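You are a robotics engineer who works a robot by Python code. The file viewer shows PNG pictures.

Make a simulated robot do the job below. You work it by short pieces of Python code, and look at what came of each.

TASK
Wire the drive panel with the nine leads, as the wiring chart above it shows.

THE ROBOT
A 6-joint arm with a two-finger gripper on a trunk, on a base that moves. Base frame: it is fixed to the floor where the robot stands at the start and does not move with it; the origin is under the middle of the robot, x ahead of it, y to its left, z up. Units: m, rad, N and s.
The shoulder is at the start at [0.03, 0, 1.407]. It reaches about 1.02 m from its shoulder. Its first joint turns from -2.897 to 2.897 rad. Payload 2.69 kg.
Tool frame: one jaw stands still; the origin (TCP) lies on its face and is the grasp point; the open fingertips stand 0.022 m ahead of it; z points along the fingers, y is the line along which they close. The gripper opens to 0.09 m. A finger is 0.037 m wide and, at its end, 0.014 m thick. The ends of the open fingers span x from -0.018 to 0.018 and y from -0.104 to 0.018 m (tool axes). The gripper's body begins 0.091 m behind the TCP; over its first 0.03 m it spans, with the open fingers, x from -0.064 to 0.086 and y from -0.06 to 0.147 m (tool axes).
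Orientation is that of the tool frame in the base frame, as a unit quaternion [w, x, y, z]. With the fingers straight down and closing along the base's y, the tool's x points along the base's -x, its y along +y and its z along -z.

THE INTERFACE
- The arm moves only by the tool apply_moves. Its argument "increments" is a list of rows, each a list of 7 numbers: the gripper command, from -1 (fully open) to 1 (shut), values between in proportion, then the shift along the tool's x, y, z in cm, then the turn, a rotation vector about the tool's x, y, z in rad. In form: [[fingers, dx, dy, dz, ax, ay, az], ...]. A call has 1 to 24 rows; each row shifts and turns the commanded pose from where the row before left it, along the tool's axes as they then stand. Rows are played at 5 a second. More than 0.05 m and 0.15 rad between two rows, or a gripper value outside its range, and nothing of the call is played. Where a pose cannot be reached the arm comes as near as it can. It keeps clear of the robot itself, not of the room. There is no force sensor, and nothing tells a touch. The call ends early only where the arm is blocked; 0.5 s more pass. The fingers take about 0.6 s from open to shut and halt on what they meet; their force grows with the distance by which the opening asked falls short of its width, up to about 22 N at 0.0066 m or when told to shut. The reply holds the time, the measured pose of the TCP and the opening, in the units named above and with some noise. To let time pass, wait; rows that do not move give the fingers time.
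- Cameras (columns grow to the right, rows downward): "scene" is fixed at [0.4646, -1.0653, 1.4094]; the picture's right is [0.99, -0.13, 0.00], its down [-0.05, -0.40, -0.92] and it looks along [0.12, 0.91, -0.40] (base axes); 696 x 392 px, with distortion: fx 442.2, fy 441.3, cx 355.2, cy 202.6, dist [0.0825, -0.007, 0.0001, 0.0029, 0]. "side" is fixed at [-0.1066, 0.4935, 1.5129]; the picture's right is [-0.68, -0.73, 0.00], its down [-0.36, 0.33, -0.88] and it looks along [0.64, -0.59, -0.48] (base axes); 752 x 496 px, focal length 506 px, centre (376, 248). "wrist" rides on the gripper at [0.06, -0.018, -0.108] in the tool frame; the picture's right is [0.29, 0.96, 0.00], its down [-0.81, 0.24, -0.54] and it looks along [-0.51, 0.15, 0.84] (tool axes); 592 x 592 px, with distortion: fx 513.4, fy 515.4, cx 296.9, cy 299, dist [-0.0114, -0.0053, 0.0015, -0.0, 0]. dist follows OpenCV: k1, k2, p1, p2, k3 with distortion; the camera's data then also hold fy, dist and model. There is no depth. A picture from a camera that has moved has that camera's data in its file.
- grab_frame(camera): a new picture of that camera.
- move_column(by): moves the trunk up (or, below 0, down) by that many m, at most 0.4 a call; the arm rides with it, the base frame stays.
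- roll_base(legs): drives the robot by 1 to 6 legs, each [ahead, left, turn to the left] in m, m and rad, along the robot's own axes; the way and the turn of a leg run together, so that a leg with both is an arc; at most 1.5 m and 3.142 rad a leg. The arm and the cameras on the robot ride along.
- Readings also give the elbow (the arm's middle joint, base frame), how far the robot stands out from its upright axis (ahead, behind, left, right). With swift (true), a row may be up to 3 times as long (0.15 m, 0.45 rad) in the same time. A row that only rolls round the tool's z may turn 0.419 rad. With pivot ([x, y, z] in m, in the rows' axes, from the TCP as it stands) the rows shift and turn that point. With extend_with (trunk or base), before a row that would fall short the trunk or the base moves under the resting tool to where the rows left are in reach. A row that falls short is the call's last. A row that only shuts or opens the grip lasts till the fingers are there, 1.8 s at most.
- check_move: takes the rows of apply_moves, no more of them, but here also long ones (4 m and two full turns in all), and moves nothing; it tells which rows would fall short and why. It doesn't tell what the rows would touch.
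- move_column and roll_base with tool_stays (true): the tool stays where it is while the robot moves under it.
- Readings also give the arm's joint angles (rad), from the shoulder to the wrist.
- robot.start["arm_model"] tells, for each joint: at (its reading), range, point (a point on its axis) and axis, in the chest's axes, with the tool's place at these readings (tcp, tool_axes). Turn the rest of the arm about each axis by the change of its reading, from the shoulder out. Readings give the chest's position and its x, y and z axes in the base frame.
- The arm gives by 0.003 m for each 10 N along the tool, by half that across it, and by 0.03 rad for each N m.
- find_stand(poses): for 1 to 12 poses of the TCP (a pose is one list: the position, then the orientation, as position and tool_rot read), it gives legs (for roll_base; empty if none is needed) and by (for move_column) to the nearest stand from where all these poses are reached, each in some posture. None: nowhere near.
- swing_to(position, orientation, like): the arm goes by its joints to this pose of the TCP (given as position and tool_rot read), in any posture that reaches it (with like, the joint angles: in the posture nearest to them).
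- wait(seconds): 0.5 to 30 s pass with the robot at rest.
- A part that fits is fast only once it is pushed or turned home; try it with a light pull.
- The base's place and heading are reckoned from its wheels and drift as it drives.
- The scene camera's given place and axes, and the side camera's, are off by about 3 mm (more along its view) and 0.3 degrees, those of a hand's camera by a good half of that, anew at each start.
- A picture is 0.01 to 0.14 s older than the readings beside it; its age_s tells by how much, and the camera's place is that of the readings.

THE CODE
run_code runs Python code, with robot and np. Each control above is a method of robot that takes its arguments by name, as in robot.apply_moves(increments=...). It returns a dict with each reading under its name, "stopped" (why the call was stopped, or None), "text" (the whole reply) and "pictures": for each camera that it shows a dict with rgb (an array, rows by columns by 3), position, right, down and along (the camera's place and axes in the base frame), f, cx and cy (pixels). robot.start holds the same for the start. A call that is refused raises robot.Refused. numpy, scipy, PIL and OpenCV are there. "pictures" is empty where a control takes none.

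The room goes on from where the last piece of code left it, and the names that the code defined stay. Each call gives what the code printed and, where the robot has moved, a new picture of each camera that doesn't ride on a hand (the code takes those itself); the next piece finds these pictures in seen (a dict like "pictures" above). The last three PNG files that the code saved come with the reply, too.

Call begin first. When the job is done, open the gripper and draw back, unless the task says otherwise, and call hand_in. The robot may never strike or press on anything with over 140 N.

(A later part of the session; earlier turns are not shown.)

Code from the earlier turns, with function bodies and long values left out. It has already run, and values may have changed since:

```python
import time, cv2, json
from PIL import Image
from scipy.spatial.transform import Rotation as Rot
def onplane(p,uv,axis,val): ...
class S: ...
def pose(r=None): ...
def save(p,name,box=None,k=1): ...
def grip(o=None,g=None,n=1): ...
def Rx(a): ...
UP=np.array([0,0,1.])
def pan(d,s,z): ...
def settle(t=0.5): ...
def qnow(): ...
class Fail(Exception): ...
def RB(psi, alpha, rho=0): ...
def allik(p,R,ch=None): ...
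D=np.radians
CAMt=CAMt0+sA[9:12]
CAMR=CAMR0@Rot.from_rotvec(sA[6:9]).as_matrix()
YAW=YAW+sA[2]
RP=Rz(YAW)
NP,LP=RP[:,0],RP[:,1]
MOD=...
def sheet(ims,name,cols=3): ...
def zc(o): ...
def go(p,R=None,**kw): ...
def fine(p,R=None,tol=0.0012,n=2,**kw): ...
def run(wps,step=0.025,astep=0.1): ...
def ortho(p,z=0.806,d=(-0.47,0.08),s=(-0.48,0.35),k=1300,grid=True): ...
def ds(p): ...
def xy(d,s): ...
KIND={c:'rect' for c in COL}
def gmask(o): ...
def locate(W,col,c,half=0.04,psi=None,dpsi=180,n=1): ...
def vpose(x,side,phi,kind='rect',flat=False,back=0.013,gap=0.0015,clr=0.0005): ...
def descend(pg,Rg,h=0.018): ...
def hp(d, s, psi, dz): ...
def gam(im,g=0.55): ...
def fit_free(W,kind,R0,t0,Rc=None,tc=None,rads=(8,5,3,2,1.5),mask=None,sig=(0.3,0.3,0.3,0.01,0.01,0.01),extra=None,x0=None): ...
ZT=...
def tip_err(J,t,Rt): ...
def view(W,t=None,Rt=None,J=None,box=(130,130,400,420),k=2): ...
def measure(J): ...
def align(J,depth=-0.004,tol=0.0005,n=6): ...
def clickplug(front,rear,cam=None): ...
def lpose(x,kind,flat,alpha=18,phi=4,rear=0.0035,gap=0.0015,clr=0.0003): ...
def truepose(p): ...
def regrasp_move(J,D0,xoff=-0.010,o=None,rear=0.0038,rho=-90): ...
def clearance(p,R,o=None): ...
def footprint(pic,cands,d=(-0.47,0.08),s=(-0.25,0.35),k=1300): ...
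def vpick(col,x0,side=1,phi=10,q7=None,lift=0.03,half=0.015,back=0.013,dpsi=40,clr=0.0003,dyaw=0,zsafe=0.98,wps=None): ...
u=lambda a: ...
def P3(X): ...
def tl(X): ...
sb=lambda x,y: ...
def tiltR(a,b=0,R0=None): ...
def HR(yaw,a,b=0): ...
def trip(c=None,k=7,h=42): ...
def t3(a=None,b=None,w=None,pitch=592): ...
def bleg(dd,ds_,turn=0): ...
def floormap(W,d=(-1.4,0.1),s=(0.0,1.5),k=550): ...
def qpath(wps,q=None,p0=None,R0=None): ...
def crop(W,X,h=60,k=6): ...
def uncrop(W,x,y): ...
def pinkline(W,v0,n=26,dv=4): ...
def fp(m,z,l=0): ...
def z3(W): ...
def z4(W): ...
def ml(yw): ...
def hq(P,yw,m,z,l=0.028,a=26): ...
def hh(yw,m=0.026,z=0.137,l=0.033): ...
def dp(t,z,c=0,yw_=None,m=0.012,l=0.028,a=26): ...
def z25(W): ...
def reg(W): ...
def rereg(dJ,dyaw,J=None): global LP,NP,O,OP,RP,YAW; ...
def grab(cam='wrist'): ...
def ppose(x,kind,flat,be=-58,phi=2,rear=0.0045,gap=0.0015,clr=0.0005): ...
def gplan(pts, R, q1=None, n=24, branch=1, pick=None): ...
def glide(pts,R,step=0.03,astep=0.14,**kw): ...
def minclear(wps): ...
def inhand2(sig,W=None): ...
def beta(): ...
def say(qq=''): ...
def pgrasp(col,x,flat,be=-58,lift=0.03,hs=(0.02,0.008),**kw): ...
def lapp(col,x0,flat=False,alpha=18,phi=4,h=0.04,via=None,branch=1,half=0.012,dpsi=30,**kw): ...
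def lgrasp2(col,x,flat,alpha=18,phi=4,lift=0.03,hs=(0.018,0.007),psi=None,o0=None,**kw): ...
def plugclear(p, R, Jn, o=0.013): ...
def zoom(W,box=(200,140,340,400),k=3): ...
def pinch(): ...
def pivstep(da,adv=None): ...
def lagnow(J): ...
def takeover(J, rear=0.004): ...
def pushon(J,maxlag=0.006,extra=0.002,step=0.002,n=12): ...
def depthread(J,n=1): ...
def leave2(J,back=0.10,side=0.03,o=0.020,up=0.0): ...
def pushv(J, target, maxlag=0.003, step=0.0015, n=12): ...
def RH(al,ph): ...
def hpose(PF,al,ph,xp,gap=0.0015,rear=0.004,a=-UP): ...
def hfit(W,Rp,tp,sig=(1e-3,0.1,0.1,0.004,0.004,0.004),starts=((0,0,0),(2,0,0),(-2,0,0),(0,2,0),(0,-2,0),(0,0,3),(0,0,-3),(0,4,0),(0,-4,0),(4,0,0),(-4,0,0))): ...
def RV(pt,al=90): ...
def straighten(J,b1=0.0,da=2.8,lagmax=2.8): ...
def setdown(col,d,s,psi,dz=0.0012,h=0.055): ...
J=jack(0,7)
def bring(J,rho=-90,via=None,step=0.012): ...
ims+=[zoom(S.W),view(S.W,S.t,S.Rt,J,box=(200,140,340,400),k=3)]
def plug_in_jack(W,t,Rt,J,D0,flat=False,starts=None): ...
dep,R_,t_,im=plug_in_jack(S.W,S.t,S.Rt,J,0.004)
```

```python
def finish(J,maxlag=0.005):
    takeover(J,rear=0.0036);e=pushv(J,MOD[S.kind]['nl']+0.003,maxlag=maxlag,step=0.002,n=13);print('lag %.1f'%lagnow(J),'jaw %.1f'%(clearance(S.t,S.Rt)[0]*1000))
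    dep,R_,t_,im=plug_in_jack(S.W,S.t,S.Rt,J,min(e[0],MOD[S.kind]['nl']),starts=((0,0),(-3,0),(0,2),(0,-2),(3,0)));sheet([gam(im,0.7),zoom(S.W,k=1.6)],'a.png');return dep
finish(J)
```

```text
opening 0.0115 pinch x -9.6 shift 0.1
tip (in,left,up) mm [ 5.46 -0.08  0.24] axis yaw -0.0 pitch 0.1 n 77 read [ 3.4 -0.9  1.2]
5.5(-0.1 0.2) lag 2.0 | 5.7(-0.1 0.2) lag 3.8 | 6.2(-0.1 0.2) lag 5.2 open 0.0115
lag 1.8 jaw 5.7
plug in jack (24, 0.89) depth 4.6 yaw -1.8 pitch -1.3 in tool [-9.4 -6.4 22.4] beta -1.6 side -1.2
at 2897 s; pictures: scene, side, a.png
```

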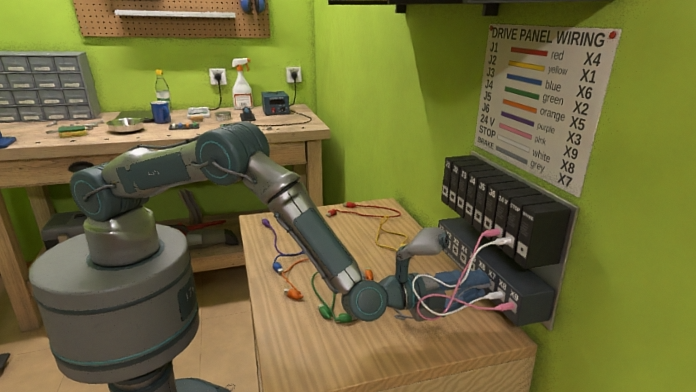

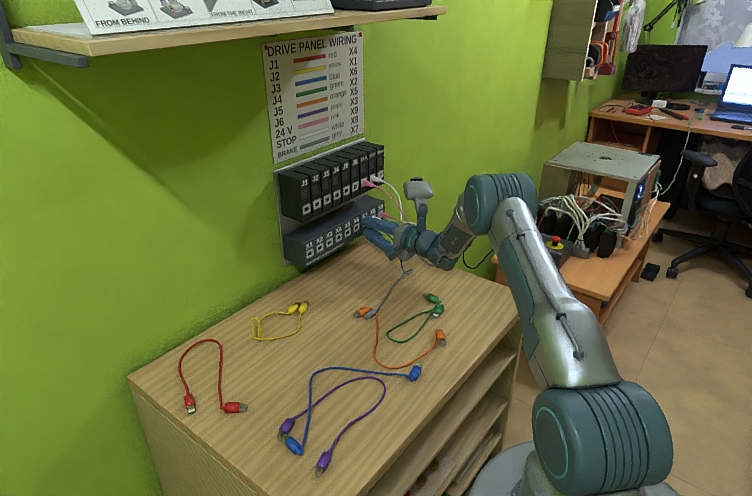

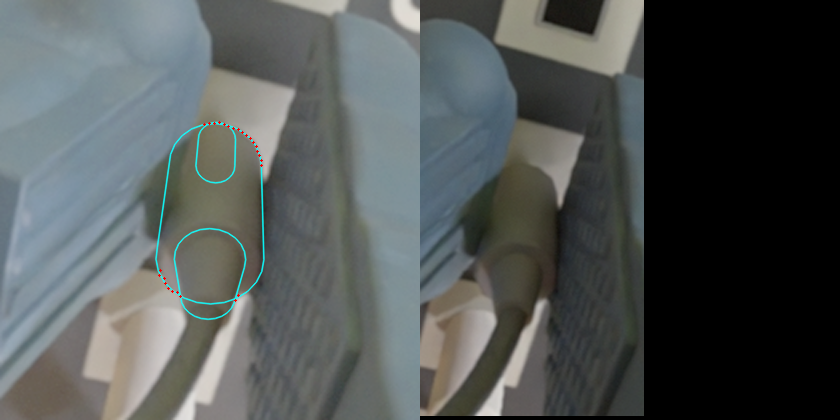

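```python
def pushv(J,target,maxlag=0.003,step=0.0015,n=12):
    # push along the jack's axis; depth from the wrist camera, lag = command minus reading
    e=measure(J);c0=S.cp.copy();log=[];bs=[e[0]-tip_err(J,*pose())[0]]
    for i in range(1,n):
        go(c0+NP*step*i,step=0.002);settle();W=grab();t,Rt,info=truepose(W);e=tip_err(J,t,Rt);S.W,S.t,S.Rt=W,t,Rt
        bs.append(e[0]-tip_err(J,*pose())[0]);lag=tip_err(J,S.cp,S.cR)[0]-(e[0]-np.mean(bs))
        log.append('%.1f(%.1f %.1f) lag %.1f'%(*(e*1000),lag*1000))
        if lag>maxlag or e[0]>target or S.last['opening']<0.008: break
    print(' | '.join(log),'open',S.last['opening']);S.lag=lag
    return e
def home(J,maxlag=0.0055):
    e=pushv(J,MOD[S.kind]['nl']+0.004,maxlag=maxlag,step=0.0018,n=15);print('jaw %.1f'%(clearance(S.t,S.Rt)[0]*1000))
    dep,R_,t_,im=plug_in_jack(S.W,S.t,S.Rt,J,min(e[0],MOD[S.kind]['nl']),starts=((0,0),(-3,0),(0,2),(0,-2),(3,0)));sheet([gam(im,0.7),zoom(S.W,k=1.6)],'a.png');return dep
def finish(J,maxlag=0.0055):
    takeover(J,rear=0.0036);return home(J,maxlag)
home(J)
```

```text
tip (in,left,up) mm [ 6.22 -0.12  0.21] axis yaw -0.2 pitch -0.1 n 74 read [ 6.3 -1.8 -0.2]
9.4(-0.2 0.2) lag 0.5 | 10.8(-0.2 0.1) lag 1.0 | 10.9(-0.3 0.0) lag 2.8 | 10.9(-0.3 0.0) lag 4.6 | 10.9(-0.4 -0.1) lag 6.4 open 0.0115
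jaw 1.0
plug in jack (19, 0.66) depth 9.4 yaw -0.8 pitch -0.6 in tool [-9.3 -5.9 22.5] beta -0.5 side -0.5
at 2903 s; pictures: scene, side, a.png
```

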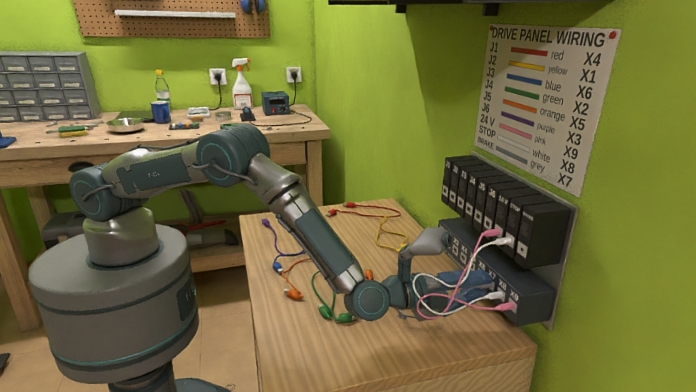

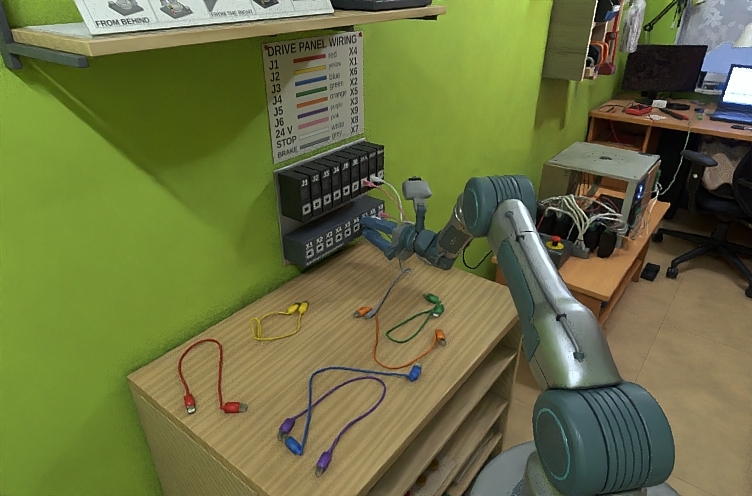

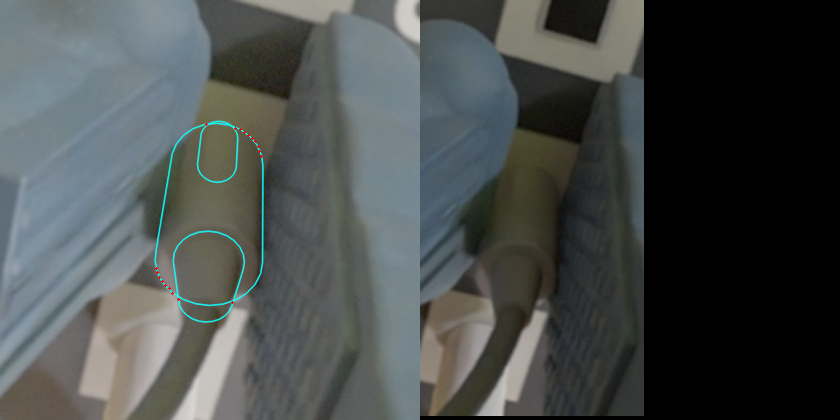

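```python
def check(J,o=0.019):
    pen=S.pen;S.pen=0.012
    go(S.cp-NP*max(lagnow(J)/1000-0.002,0),step=0.002);grip(o,n=3);go(S.cp-NP*0.004+S.cR[:,1]*0.001,step=0.002);S.pen=pen
    settle();W=grab();t,Rt,info=truepose(W);S.W,S.t,S.Rt=W,t,Rt
    dep,R_,t_,im=plug_in_jack(W,t,Rt,J,MOD[S.kind]['nl'],starts=((0,0),(-3,0),(0,1.5),(0,-1.5),(3,0),(0,3,0)));S.im=im;return dep
def away(back=0.11,side=0.05,up=0.0):
    pen=S.pen;S.pen=0.012;X=S.cR[:,0]
    try: run([(S.cp-NP*0.010+X*0.004,S.cR),(S.cp-NP*0.03+X*side*0.5,S.cR),(S.cp-NP*0.05+X*side,S.cR),(S.cp-NP*back+X*side*1.7+UP*up,S.cR)],step=0.01);settle()
    finally: S.pen=0.004
dep=check(J);im=S.im;away(0.09,0.055,0.03)
glide([pan(-0.2,0.02,1.03),pan(-0.26,0.04,1.0)],RB(D(40),D(70),0));grip(0.06);settle();W=grab()
sheet([gam(im,0.7),W['rgb']],'a.png')
```

```text
plug in jack (60, 0.76) depth 10.1 yaw 0.2 pitch -0.6 in tool [-10.3  -8.1  23.6] beta 0.5 side -0.3
at 2917 s; pictures: scene, side, a.png
```

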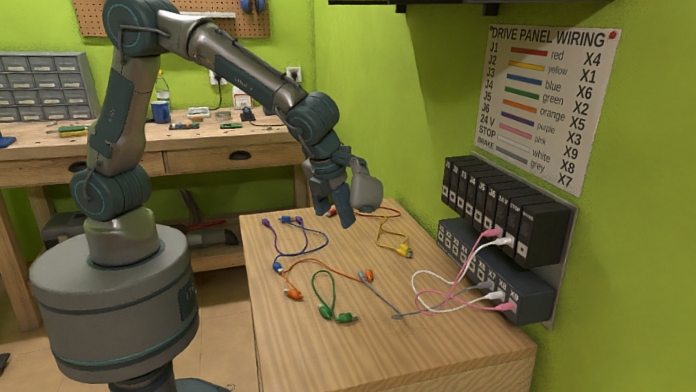

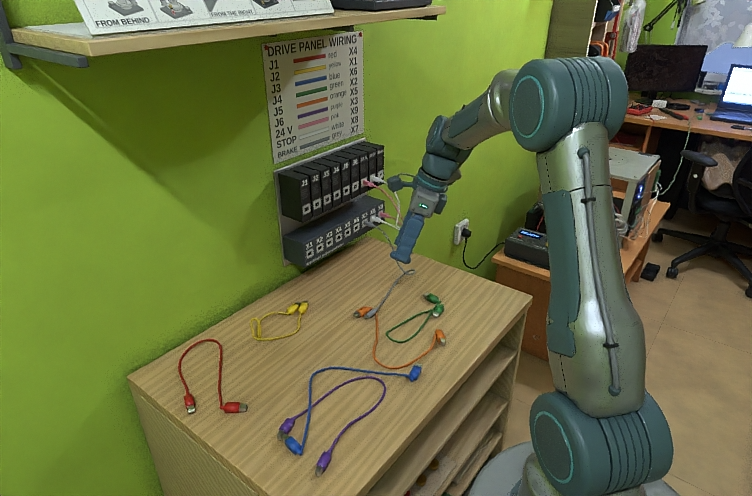

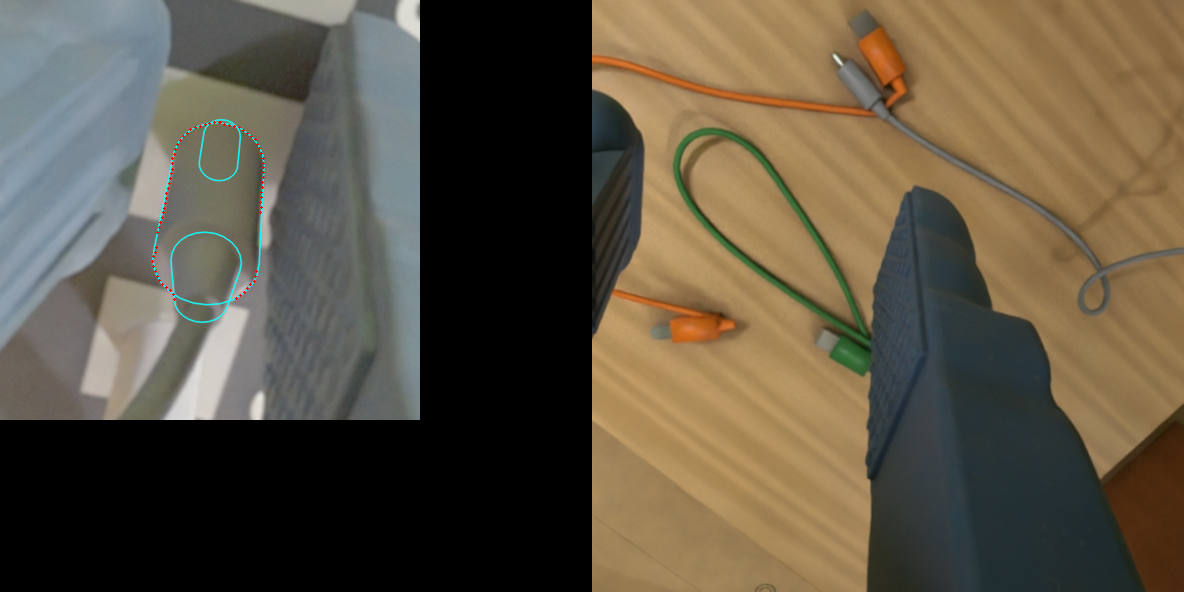

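```python
for uv in[(840,62),(875,105),(905,130),(960,168),(1020,197),(1070,235),(1100,265),(1090,310),(1130,260),(865,22),(897,85),(800,105),(700,88),(720,132),(858,330)]:
    print(uv,ds(onplane(W,(uv[0]-592,uv[1]),2,0.803)).round(3))
```

```text
(840, 62) [-0.199 -0.028]
(875, 105) [-0.201  0.002]
(905, 130) [-0.198  0.025]
(960, 168) [-0.189  0.064]
(1020, 197) [-0.173  0.104]
(1070, 235) [-0.165  0.146]
(1100, 265) [-0.163  0.176]
(1090, 310) [-0.188  0.195]
(1130, 260) [-0.146  0.188]
(865, 22) [-0.174 -0.033]
(897, 85) [-0.184  0.003]
(800, 105) [-0.233 -0.028]
(700, 88) [-0.266 -0.073]
(720, 132) [-0.276 -0.049]
(858, 330) [-0.305  0.092]
at 2917 s; pictures: none, as the robot has not moved
```

```python
grip(0.03);R=RB(YAW+D(90),D(90),D(0));z=ZT+0.022+0.0008
ok,wps,q=gplan([pan(-0.165,0.07,0.90)],R);print(ok,q.round(2),minclear(wps));run(wps,step=0.03)
print(fine(pan(-0.165,0.07,z+0.008),R,n=1),fine(pan(-0.165,0.07,z),R,n=1,step=0.004))
run([(pan(-0.22,0.075,z+S.cp[2]-z),R),(pan(-0.255,0.085,S.cp[2]),R)],step=0.008);settle();print(P3(pose()[0]));go(S.cp+NP*0.005+UP*0.03,step=0.01)
go(pan(-0.26,0.06,0.93),RB(D(90),D(80),0),step=0.02);grip(0.06);settle();W=grab();save(W,'a.png',k=1.4)
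```

```text
True [0.33 0.78 0.   1.24 0.   1.12 1.06] (np.float64(0.02), 'upper')
[2.2572 1.0625 1.3   ] [0.3572 1.1625 0.7   ]
[-0.2537  0.0859  0.8217]
at 2936 s; pictures: scene, side, a.png
```

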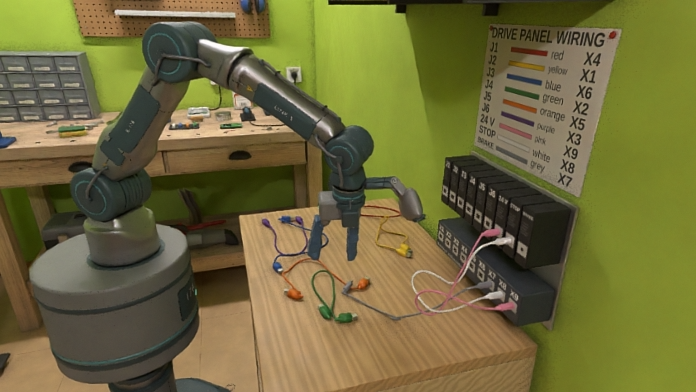

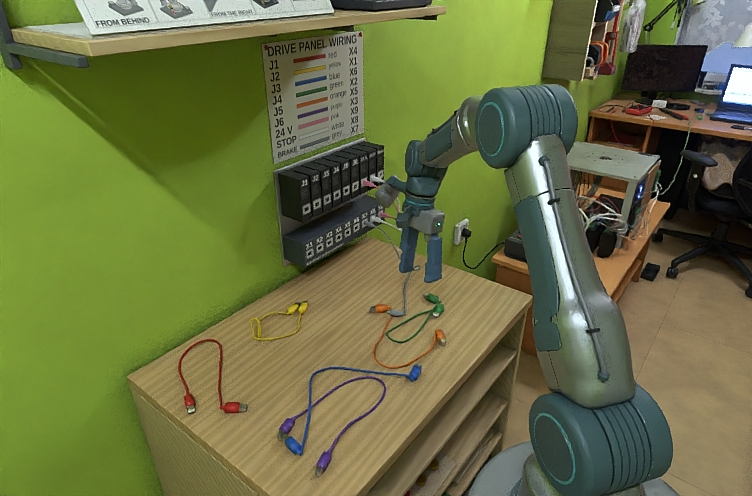

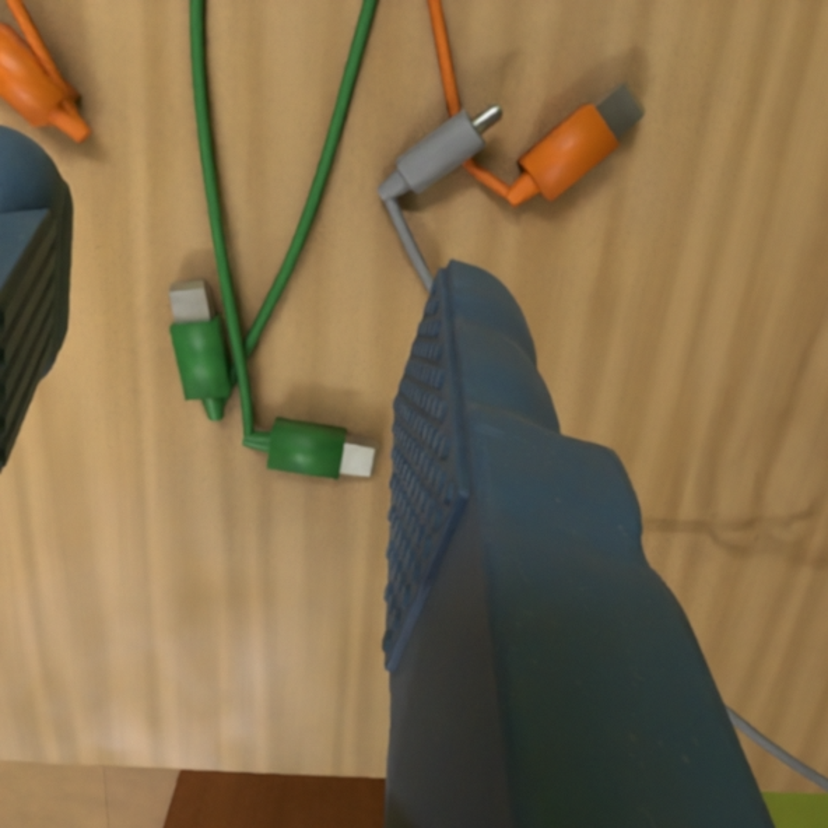

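```python
sc=grab('scene');print([ds(onplane(sc,uv,2,0.803)).round(3) for uv in[(346,292),(360,301),(378,311),(394,319),(405,316)]])
go(pan(-0.21,0.15,0.92),RB(D(50),D(85),0),step=0.02);settle();W=grab();Image.fromarray(ortho(W,0.803,d=(-0.36,-0.05),s=(-0.05,0.3),k=2400)).save('a.png');save(W,'b.png')
```

```text
[array([-0.256,  0.035]), array([-0.235,  0.078]), array([-0.208,  0.124]), array([-0.184,  0.159]), array([-0.158,  0.156])]
at 2938 s; pictures: scene, side, a.png, b.png
```

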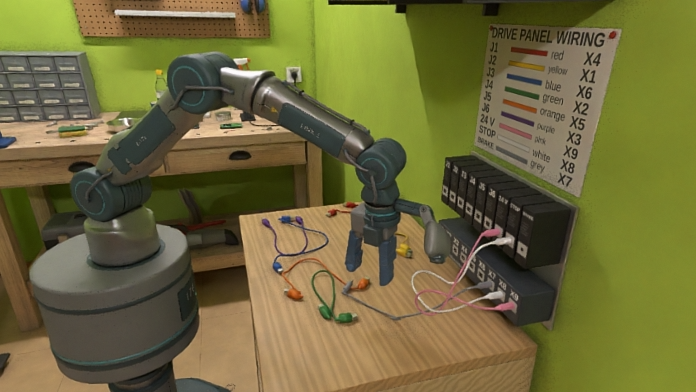

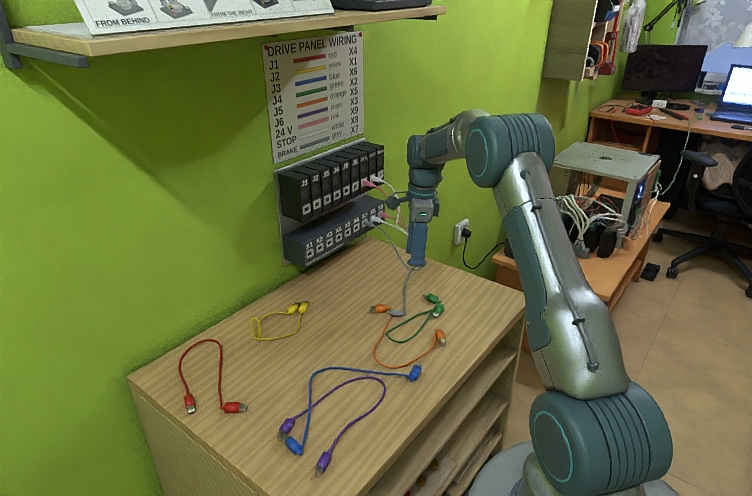

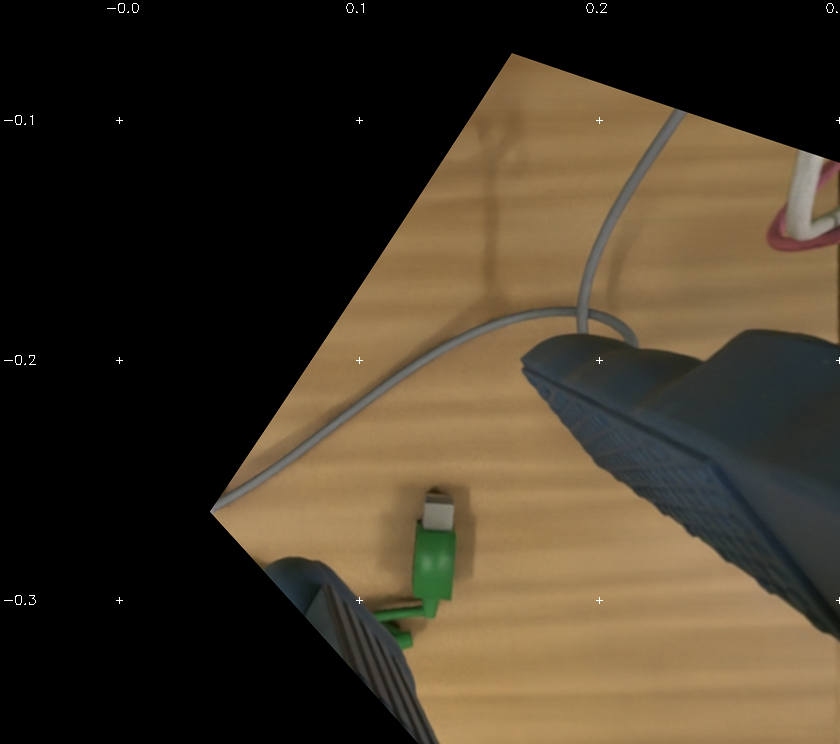

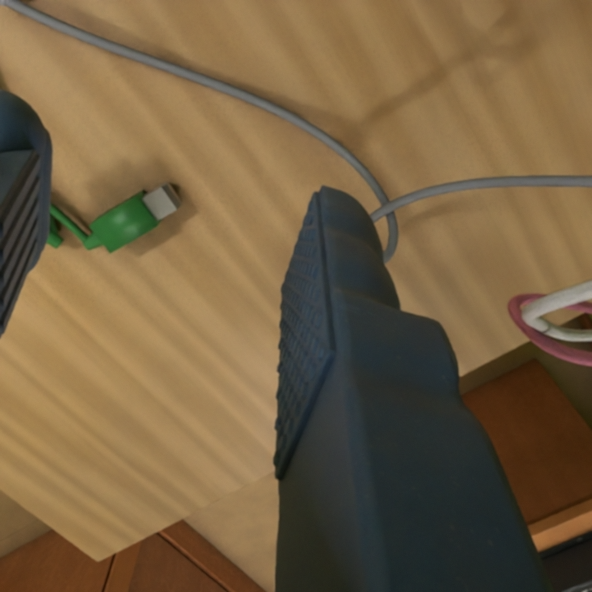

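```python
grip(0.002);R=RB(YAW+D(115),D(90),0);z=ZT+0.0228
run([(pan(-0.17,0.14,0.90),R),(pan(-0.158,0.155,0.86),R)],step=0.02)
print(fine(pan(-0.158,0.155,z+0.008),R,n=1),fine(pan(-0.158,0.155,z),R,n=1,step=0.004))
run([(pan(-0.185,0.18,S.cp[2]),R),(pan(-0.215,0.215,S.cp[2]),R)],step=0.008);settle();go(S.cp+NP*0.006+LP*0.006,step=0.01);go(S.cp+UP*0.05,step=0.01)
go(pan(-0.25,0.11,0.93),RB(D(70),D(80),0),step=0.02);grip(0.06);settle();W=grab();save(W,'a.png',k=1.4)
```

```text
[-0.1078  0.8527 -0.9   ] [-0.0078 -0.4473  1.3   ]
at 2957 s; pictures: scene, side, a.png
```

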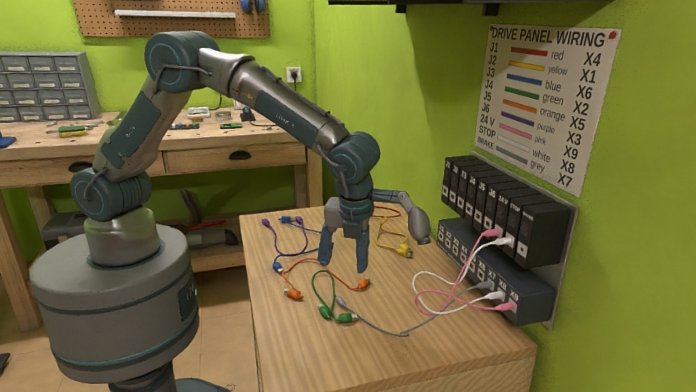

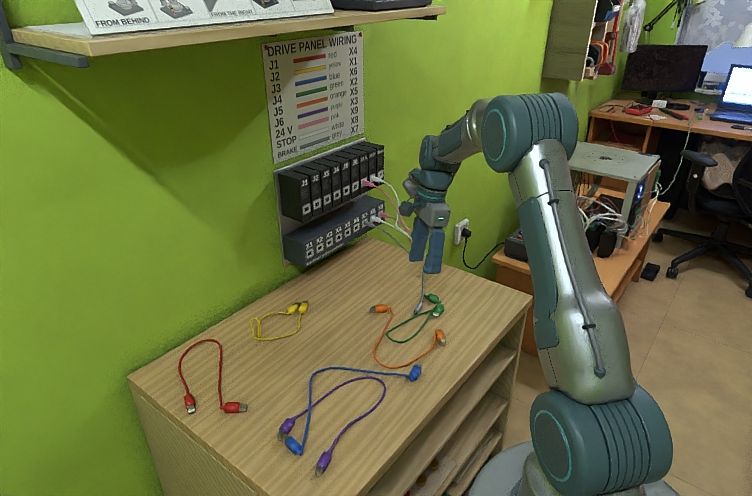

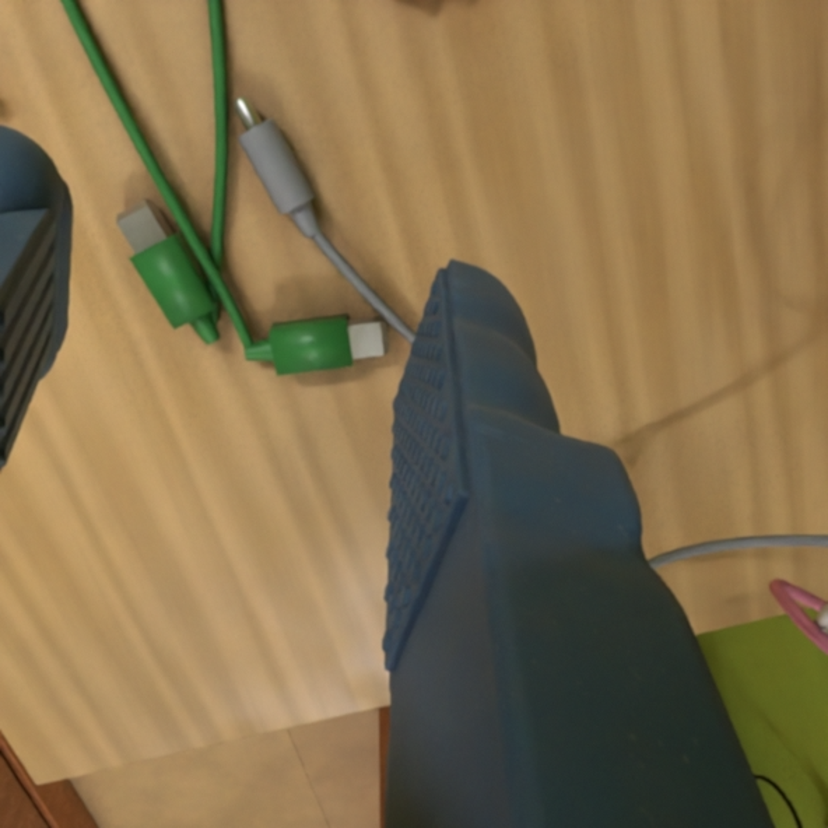

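```python
xg=clickplug((257/1.4,130/1.4),(297/1.4,203/1.4),W)
x,fl,im=locate(W,'grey',xg[:2]-0.013*u(xg[2]),0.008,xg[2],20)[0]
def vfoot(W,cands,c,half=0.06,k=6000):
    d=(c[0]-half,c[0]+half);s=(c[1]-half,c[1]+half);im=ortho(W,0.804,d,s,k,False).copy()
    for pg,Rg,o in cands:
        for P in [[[x,y,z] for x in(-0.0185,0.0185) for y,z in[(0,0.022),(0.01,0.02)]],[[x,y,z] for x in(-0.0185,0.0185) for y,z in[(-o-0.002,zc(o)+0.005),(-o-0.025,zc(o)+0.005)]]]:
            X=np.array(P)@Rg.T+pg;uu=np.array([[(ds(p)[1]-s[0])*k,(d[1]-ds(p)[0])*k] for p in X]).astype(np.int32);cv2.polylines(im,[cv2.convexHull(uu)],True,(255,0,0),1)
    return im
Image.fromarray(vfoot(W,[(*vpose(x,-1,15,'barrel',back=0.026),0.02)],ds(x))).save('a.png')
pg,Rg=vpose(x,-1,15,'barrel',back=0.026);print([q.round(2) for q in allik(pg,Rg)],qnow().round(2))
```

```text
[-0.278  0.062] 113.0
grey score 1.24 ds [-0.2775  0.0615] psi 112.3 up [(58, 0.54)]
[array([ 0.38,  0.79,  0.  ,  1.49,  2.94, -1.06,  0.92]), array([ 0.38,  0.79,  0.  ,  1.49, -0.21,  1.06, -2.22])] [0.52 0.63 0.   1.43 0.19 1.11 1.32]
at 2957 s; pictures: a.png
```

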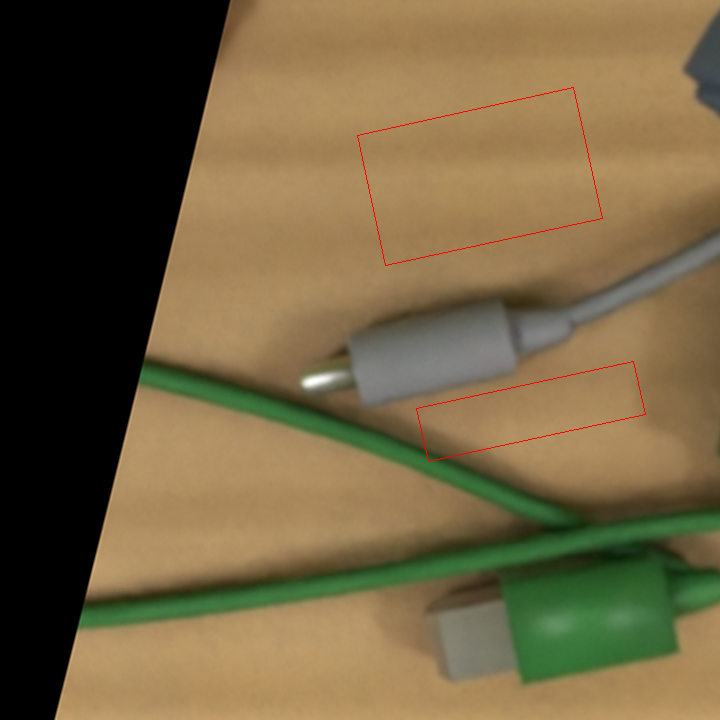

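```python
grip(0.04);pg,Rg=vpose(x,-1,15,'barrel',back=0.025);ok,wps,q=gplan([S.cp+UP*0.04,pg+[0,0,0.12]],Rg);print(ok,q.round(2),minclear(wps))
vpick('grey',x,side=-1,phi=15,wps=wps,half=0.006,dpsi=15,back=0.025,clr=-0.001)
```

```text
True [ 0.38  0.64  0.    1.41 -0.19  1.29 -2.27] (np.float64(0.087), 'upper')
grey score 1.26 ds [-0.279   0.0617] psi 113.1 up [(85, 0.73)]
descend [ 2.1 -0.6  1.5]
opening 0.0088 0.0088 q [ 0.37  0.73  0.    1.5  -0.2   1.11 -2.23]
at 2979 s; pictures: scene, side, a.png
```

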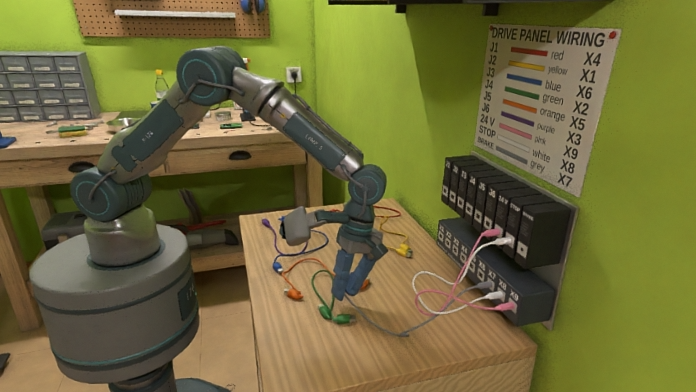

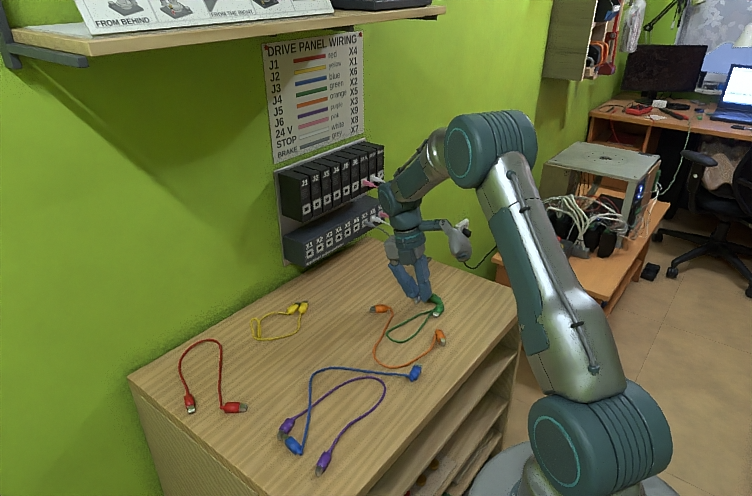

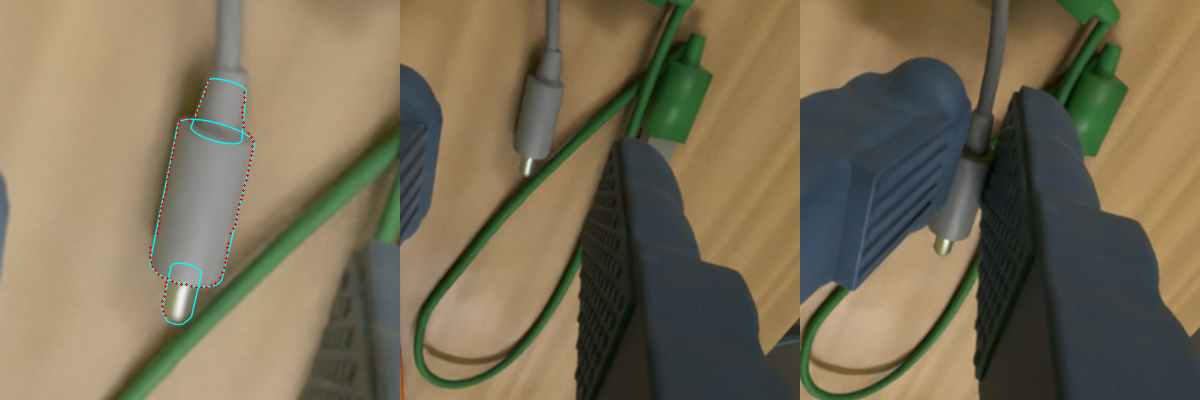

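```python
wps=[hp(-0.22,0.04,80,0.05),hp(-0.15,0.045,40,0.05),hp(-0.095,0.05,15,0.035)];qpath(wps);print(minclear(wps));run(wps,step=0.012,astep=0.08)
x,fl=setdown('grey',-0.09,0.05,15)
fpim=footprint(grab('scene'),[lpose(x,'barrel',False,16,4,rear=0.004)],d=(-0.42,0.02),s=(-0.15,0.32))
sheet([fpim,S.W['rgb'],S.im],'a.png')
```

```text
True [-0.235  0.061  0.871] [ 0.36  0.8   0.    1.3  -0.05  1.29 -1.74] elbow [-0.47 -0.09  1.26] wrist [-0.18  0.08  1.1 ]
True [-0.175  0.052  0.871] [ 0.36  0.91  0.    1.09  0.13  1.37 -1.1 ] elbow [-0.45 -0.08  1.22] wrist [-0.14  0.11  1.1 ]
True [-0.12   0.046  0.856] [ 0.35  1.01  0.    0.94  0.22  1.35 -0.67] elbow [-0.43 -0.07  1.19] wrist [-0.11  0.11  1.09]
(np.float64(0.035), 'table')
grey score 0.17 ds [-0.0823  0.0661] psi 71.0 up [(6, 0.32)]
at 2991 s; pictures: scene, side, a.png
```

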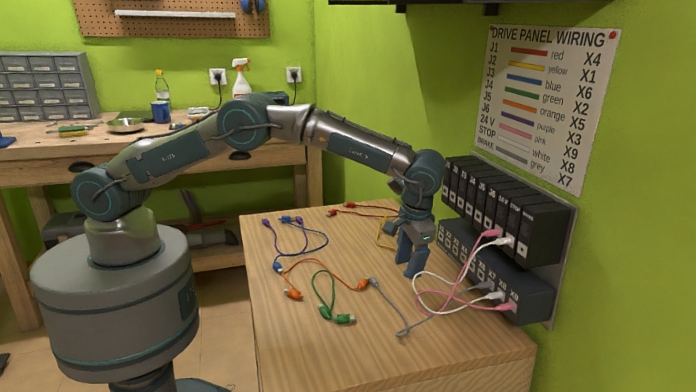

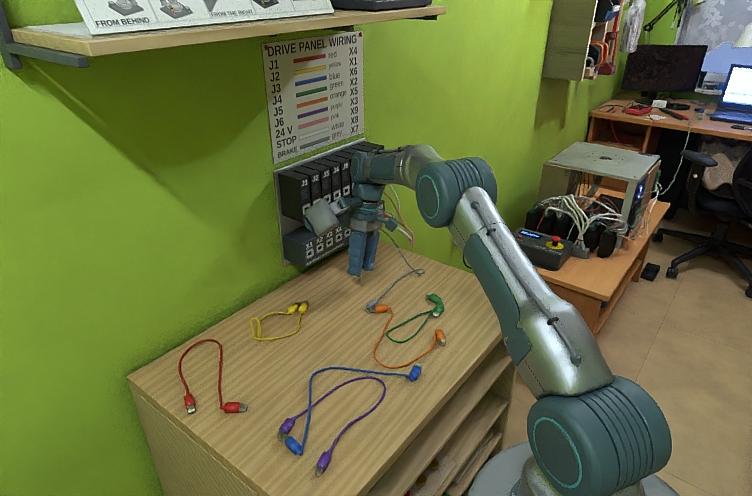

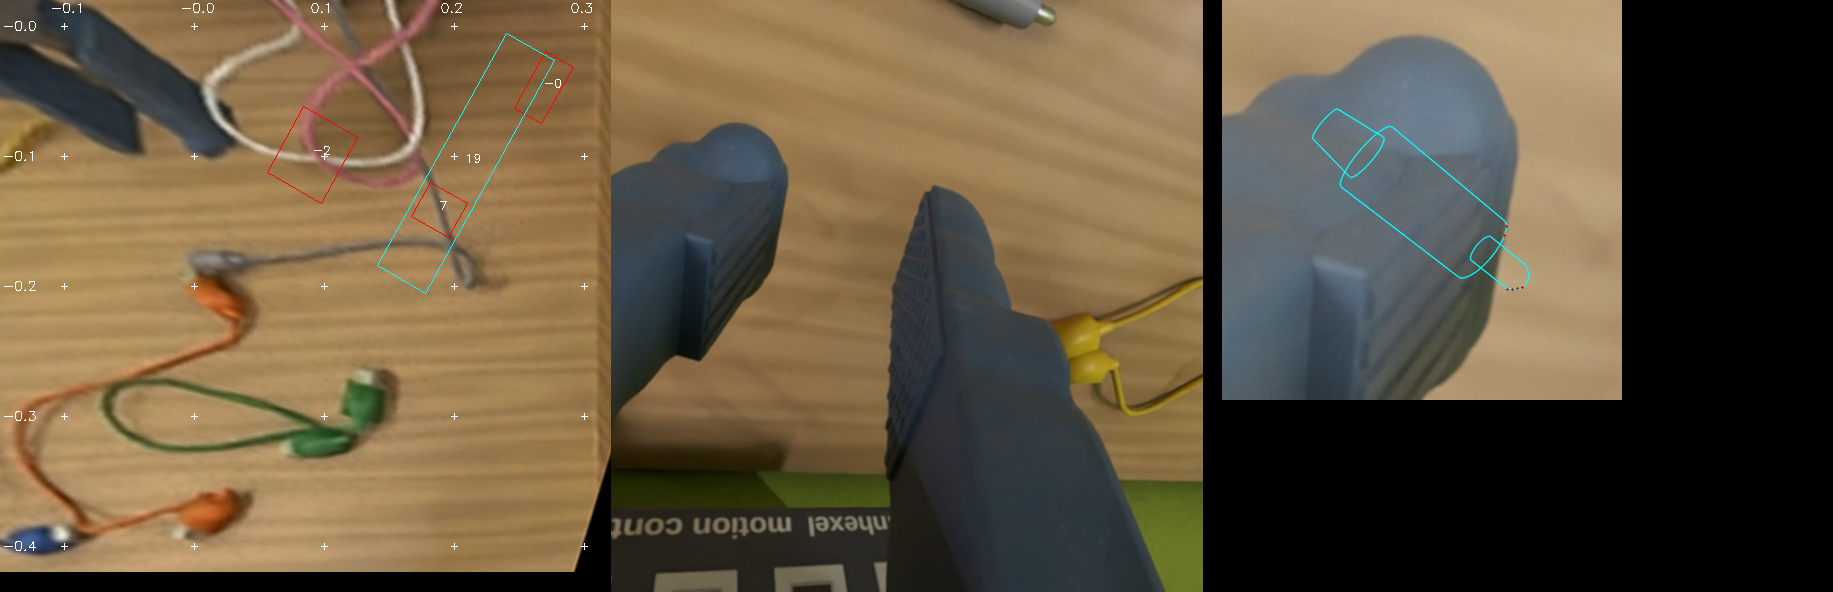

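```python
go(pan(-0.17,0.0,0.92),RB(D(-110),D(85),0),step=0.02);grip(0.06);settle();W=grab();print(qnow().round(2));Image.fromarray(ortho(W,0.805,d=(-0.32,-0.05),s=(-0.1,0.25),k=2400)).save('a.png');save(W,'b.png')
```

```text
[ 0.2   0.66  0.    1.39 -0.1   1.09 -1.38]
at 2994 s; pictures: scene, side, a.png, b.png
```

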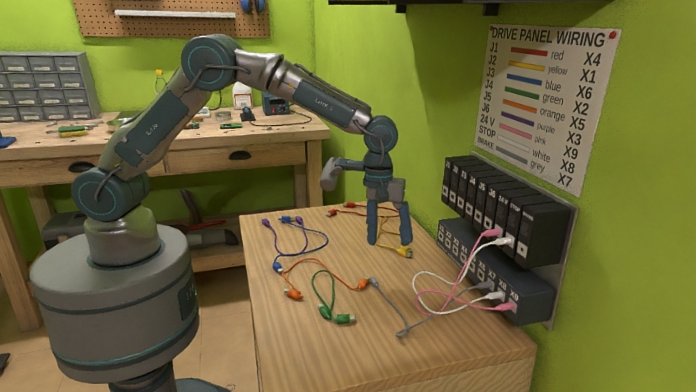

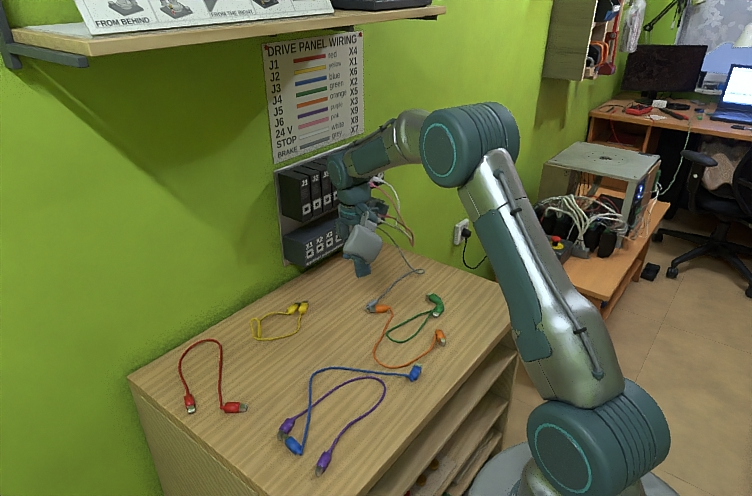

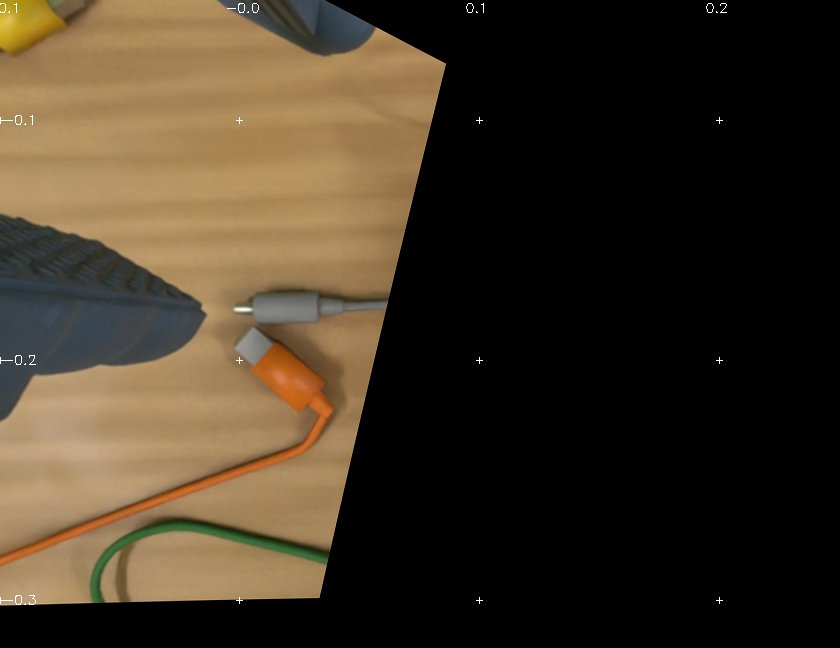

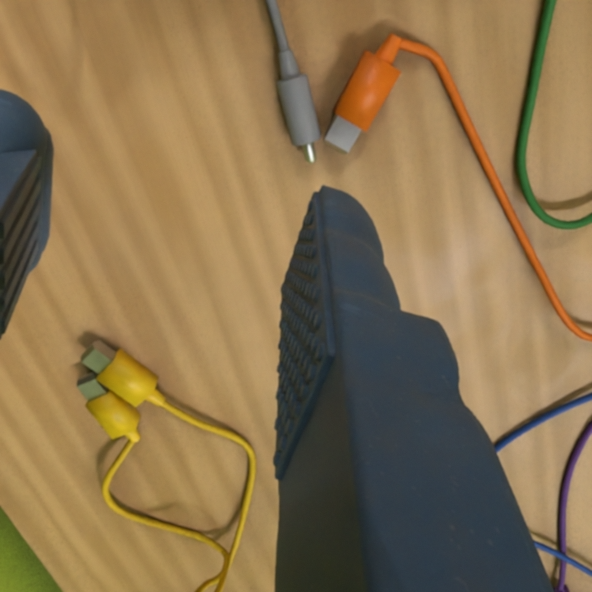

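```python
def vpick2(col,x0,side=1,phi=10,lift=0.03,half=0.012,back=0.013,dpsi=25,clr=-0.0008,slide=0.0,via=None,o=None,gap=0.0015,x=None,flat=False):
    pg,Rg=vpose(x0,side,phi,back=back);grip(0.04)
    if x is None:
        up=[np.r_[S.cp[:2],0.93]] if S.cp[2]<0.92 else []
        glide(up+(via or [])+[pg+[0,0,0.11]],Rg);go(pg+[0,0,0.055],step=0.02);settle();W=grab()
        x,flat,im=locate(W,col,x0[:2]-0.013*u(x0[2]),half,x0[2],dpsi)[0]
    else: W=grab();im=W['rgb'][50:450,100:500]
    pg,Rg=vpose(x,side,phi,KIND[col],flat,back,clr=clr,gap=gap);grip(o or (0.022 if flat else 0.020));sl=np.r_[u(x[2]),0]*slide
    if slide:
        fine(pg-sl+[0,0,0.018],Rg,n=1);fine(pg-sl+[0,0,0.003],Rg,n=1);print('slide',fine(pg+[0,0,0.003],Rg,n=1,step=0.005).round(1));go(S.cp-[0,0,0.003]);settle();print(((pose()[0]-pg)*1000).round(1))
    else: print('descend',descend(pg,Rg))
    W1=grab();o=grip(g=1,n=2)
    S.held=dict(col=col,x=x,p=np.r_[S.cp[:2],max(S.cp[2],W1['tcp'][2])],R=S.cR.copy(),flat=flat)
    go(S.cp+[0,0,lift],step=0.01);settle();print('opening',o,S.last['opening'],'q',qnow().round(2));W2=grab()
    sheet([im,W['rgb'][50:450,100:500],W1['rgb'][100:500,100:500],W2['rgb'][100:500,100:500]],'a.png',cols=4)
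    if S.last['opening']<0.006: raise Fail('empty')
vpick2('grey',np.r_[xy(-0.178,0.007),D(100)],side=-1,phi=15,back=0.026,slide=0.022,half=0.006,dpsi=15)
```

```text
grey score 1.20 ds [-0.1787  0.0075] psi 101.2 up [(91, 0.83)]
slide [ 0.7 -0.8 -0.3]
[-0.   1.3  1.5]
opening 0.0081 0.0081 q [ 0.25  0.89  0.    1.2  -0.12  1.29 -1.97]
at 3014 s; pictures: scene, side, a.png
```

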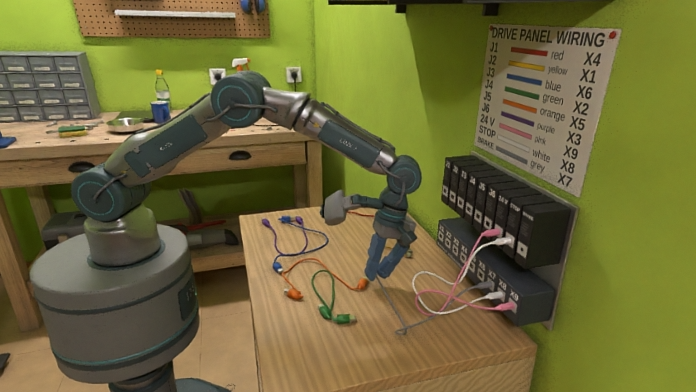

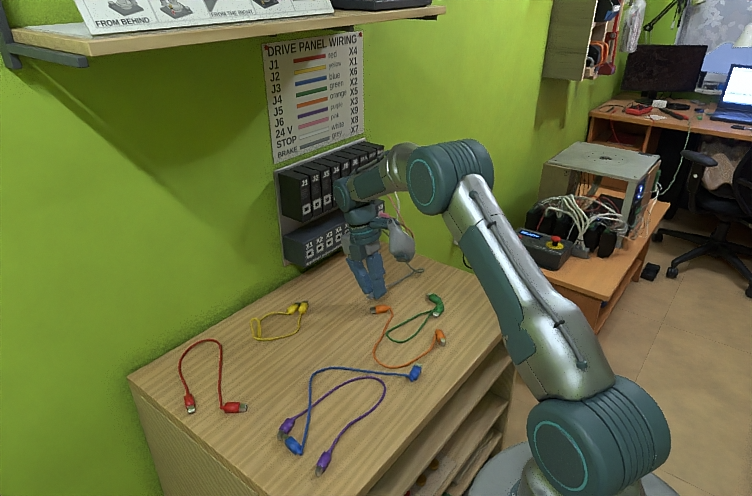

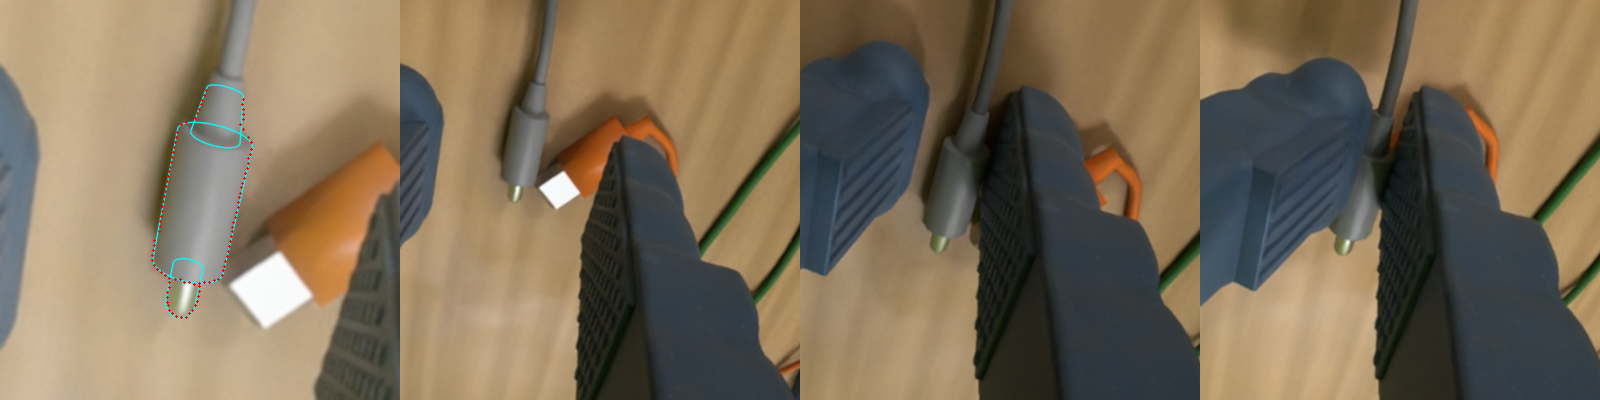

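```python
wps=[hp(-0.13,0.02,50,0.02),hp(-0.115,0.05,0,0.012),hp(-0.14,0.10,-50,0.008),hp(-0.155,0.135,-95,0.008)];qpath(wps);print(minclear(wps));run(wps,step=0.01,astep=0.08);settle();print(S.last['opening'])
sheet([grab()['rgb'],cv2.resize(grab('scene')['rgb'][230:380,320:520],None,fx=4,fy=4,interpolation=cv2.INTER_CUBIC)],'a.png')
```

```text
True [-0.155  0.033  0.842] [ 0.31  0.99  0.    1.03  0.1   1.37 -1.22] elbow [-0.43 -0.09  1.2 ] wrist [-0.12  0.08  1.07]
True [-0.141  0.039  0.834] [ 0.36  0.93  0.    1.16  0.27  1.15 -0.48] elbow [-0.45 -0.08  1.22] wrist [-0.15  0.1   1.06]
True [-0.148  0.073  0.83 ] [0.41 0.83 0.   1.37 0.32 0.84 0.27] elbow [-0.47 -0.07  1.25] wrist [-0.2   0.1   1.06]
True [-0.142  0.11   0.83 ] [0.39 0.82 0.   1.39 0.13 0.68 1.18] elbow [-0.47 -0.08  1.25] wrist [-0.2   0.09  1.06]
(np.float64(0.008), 'table')
0.0081
at 3024 s; pictures: scene, side, a.png
```

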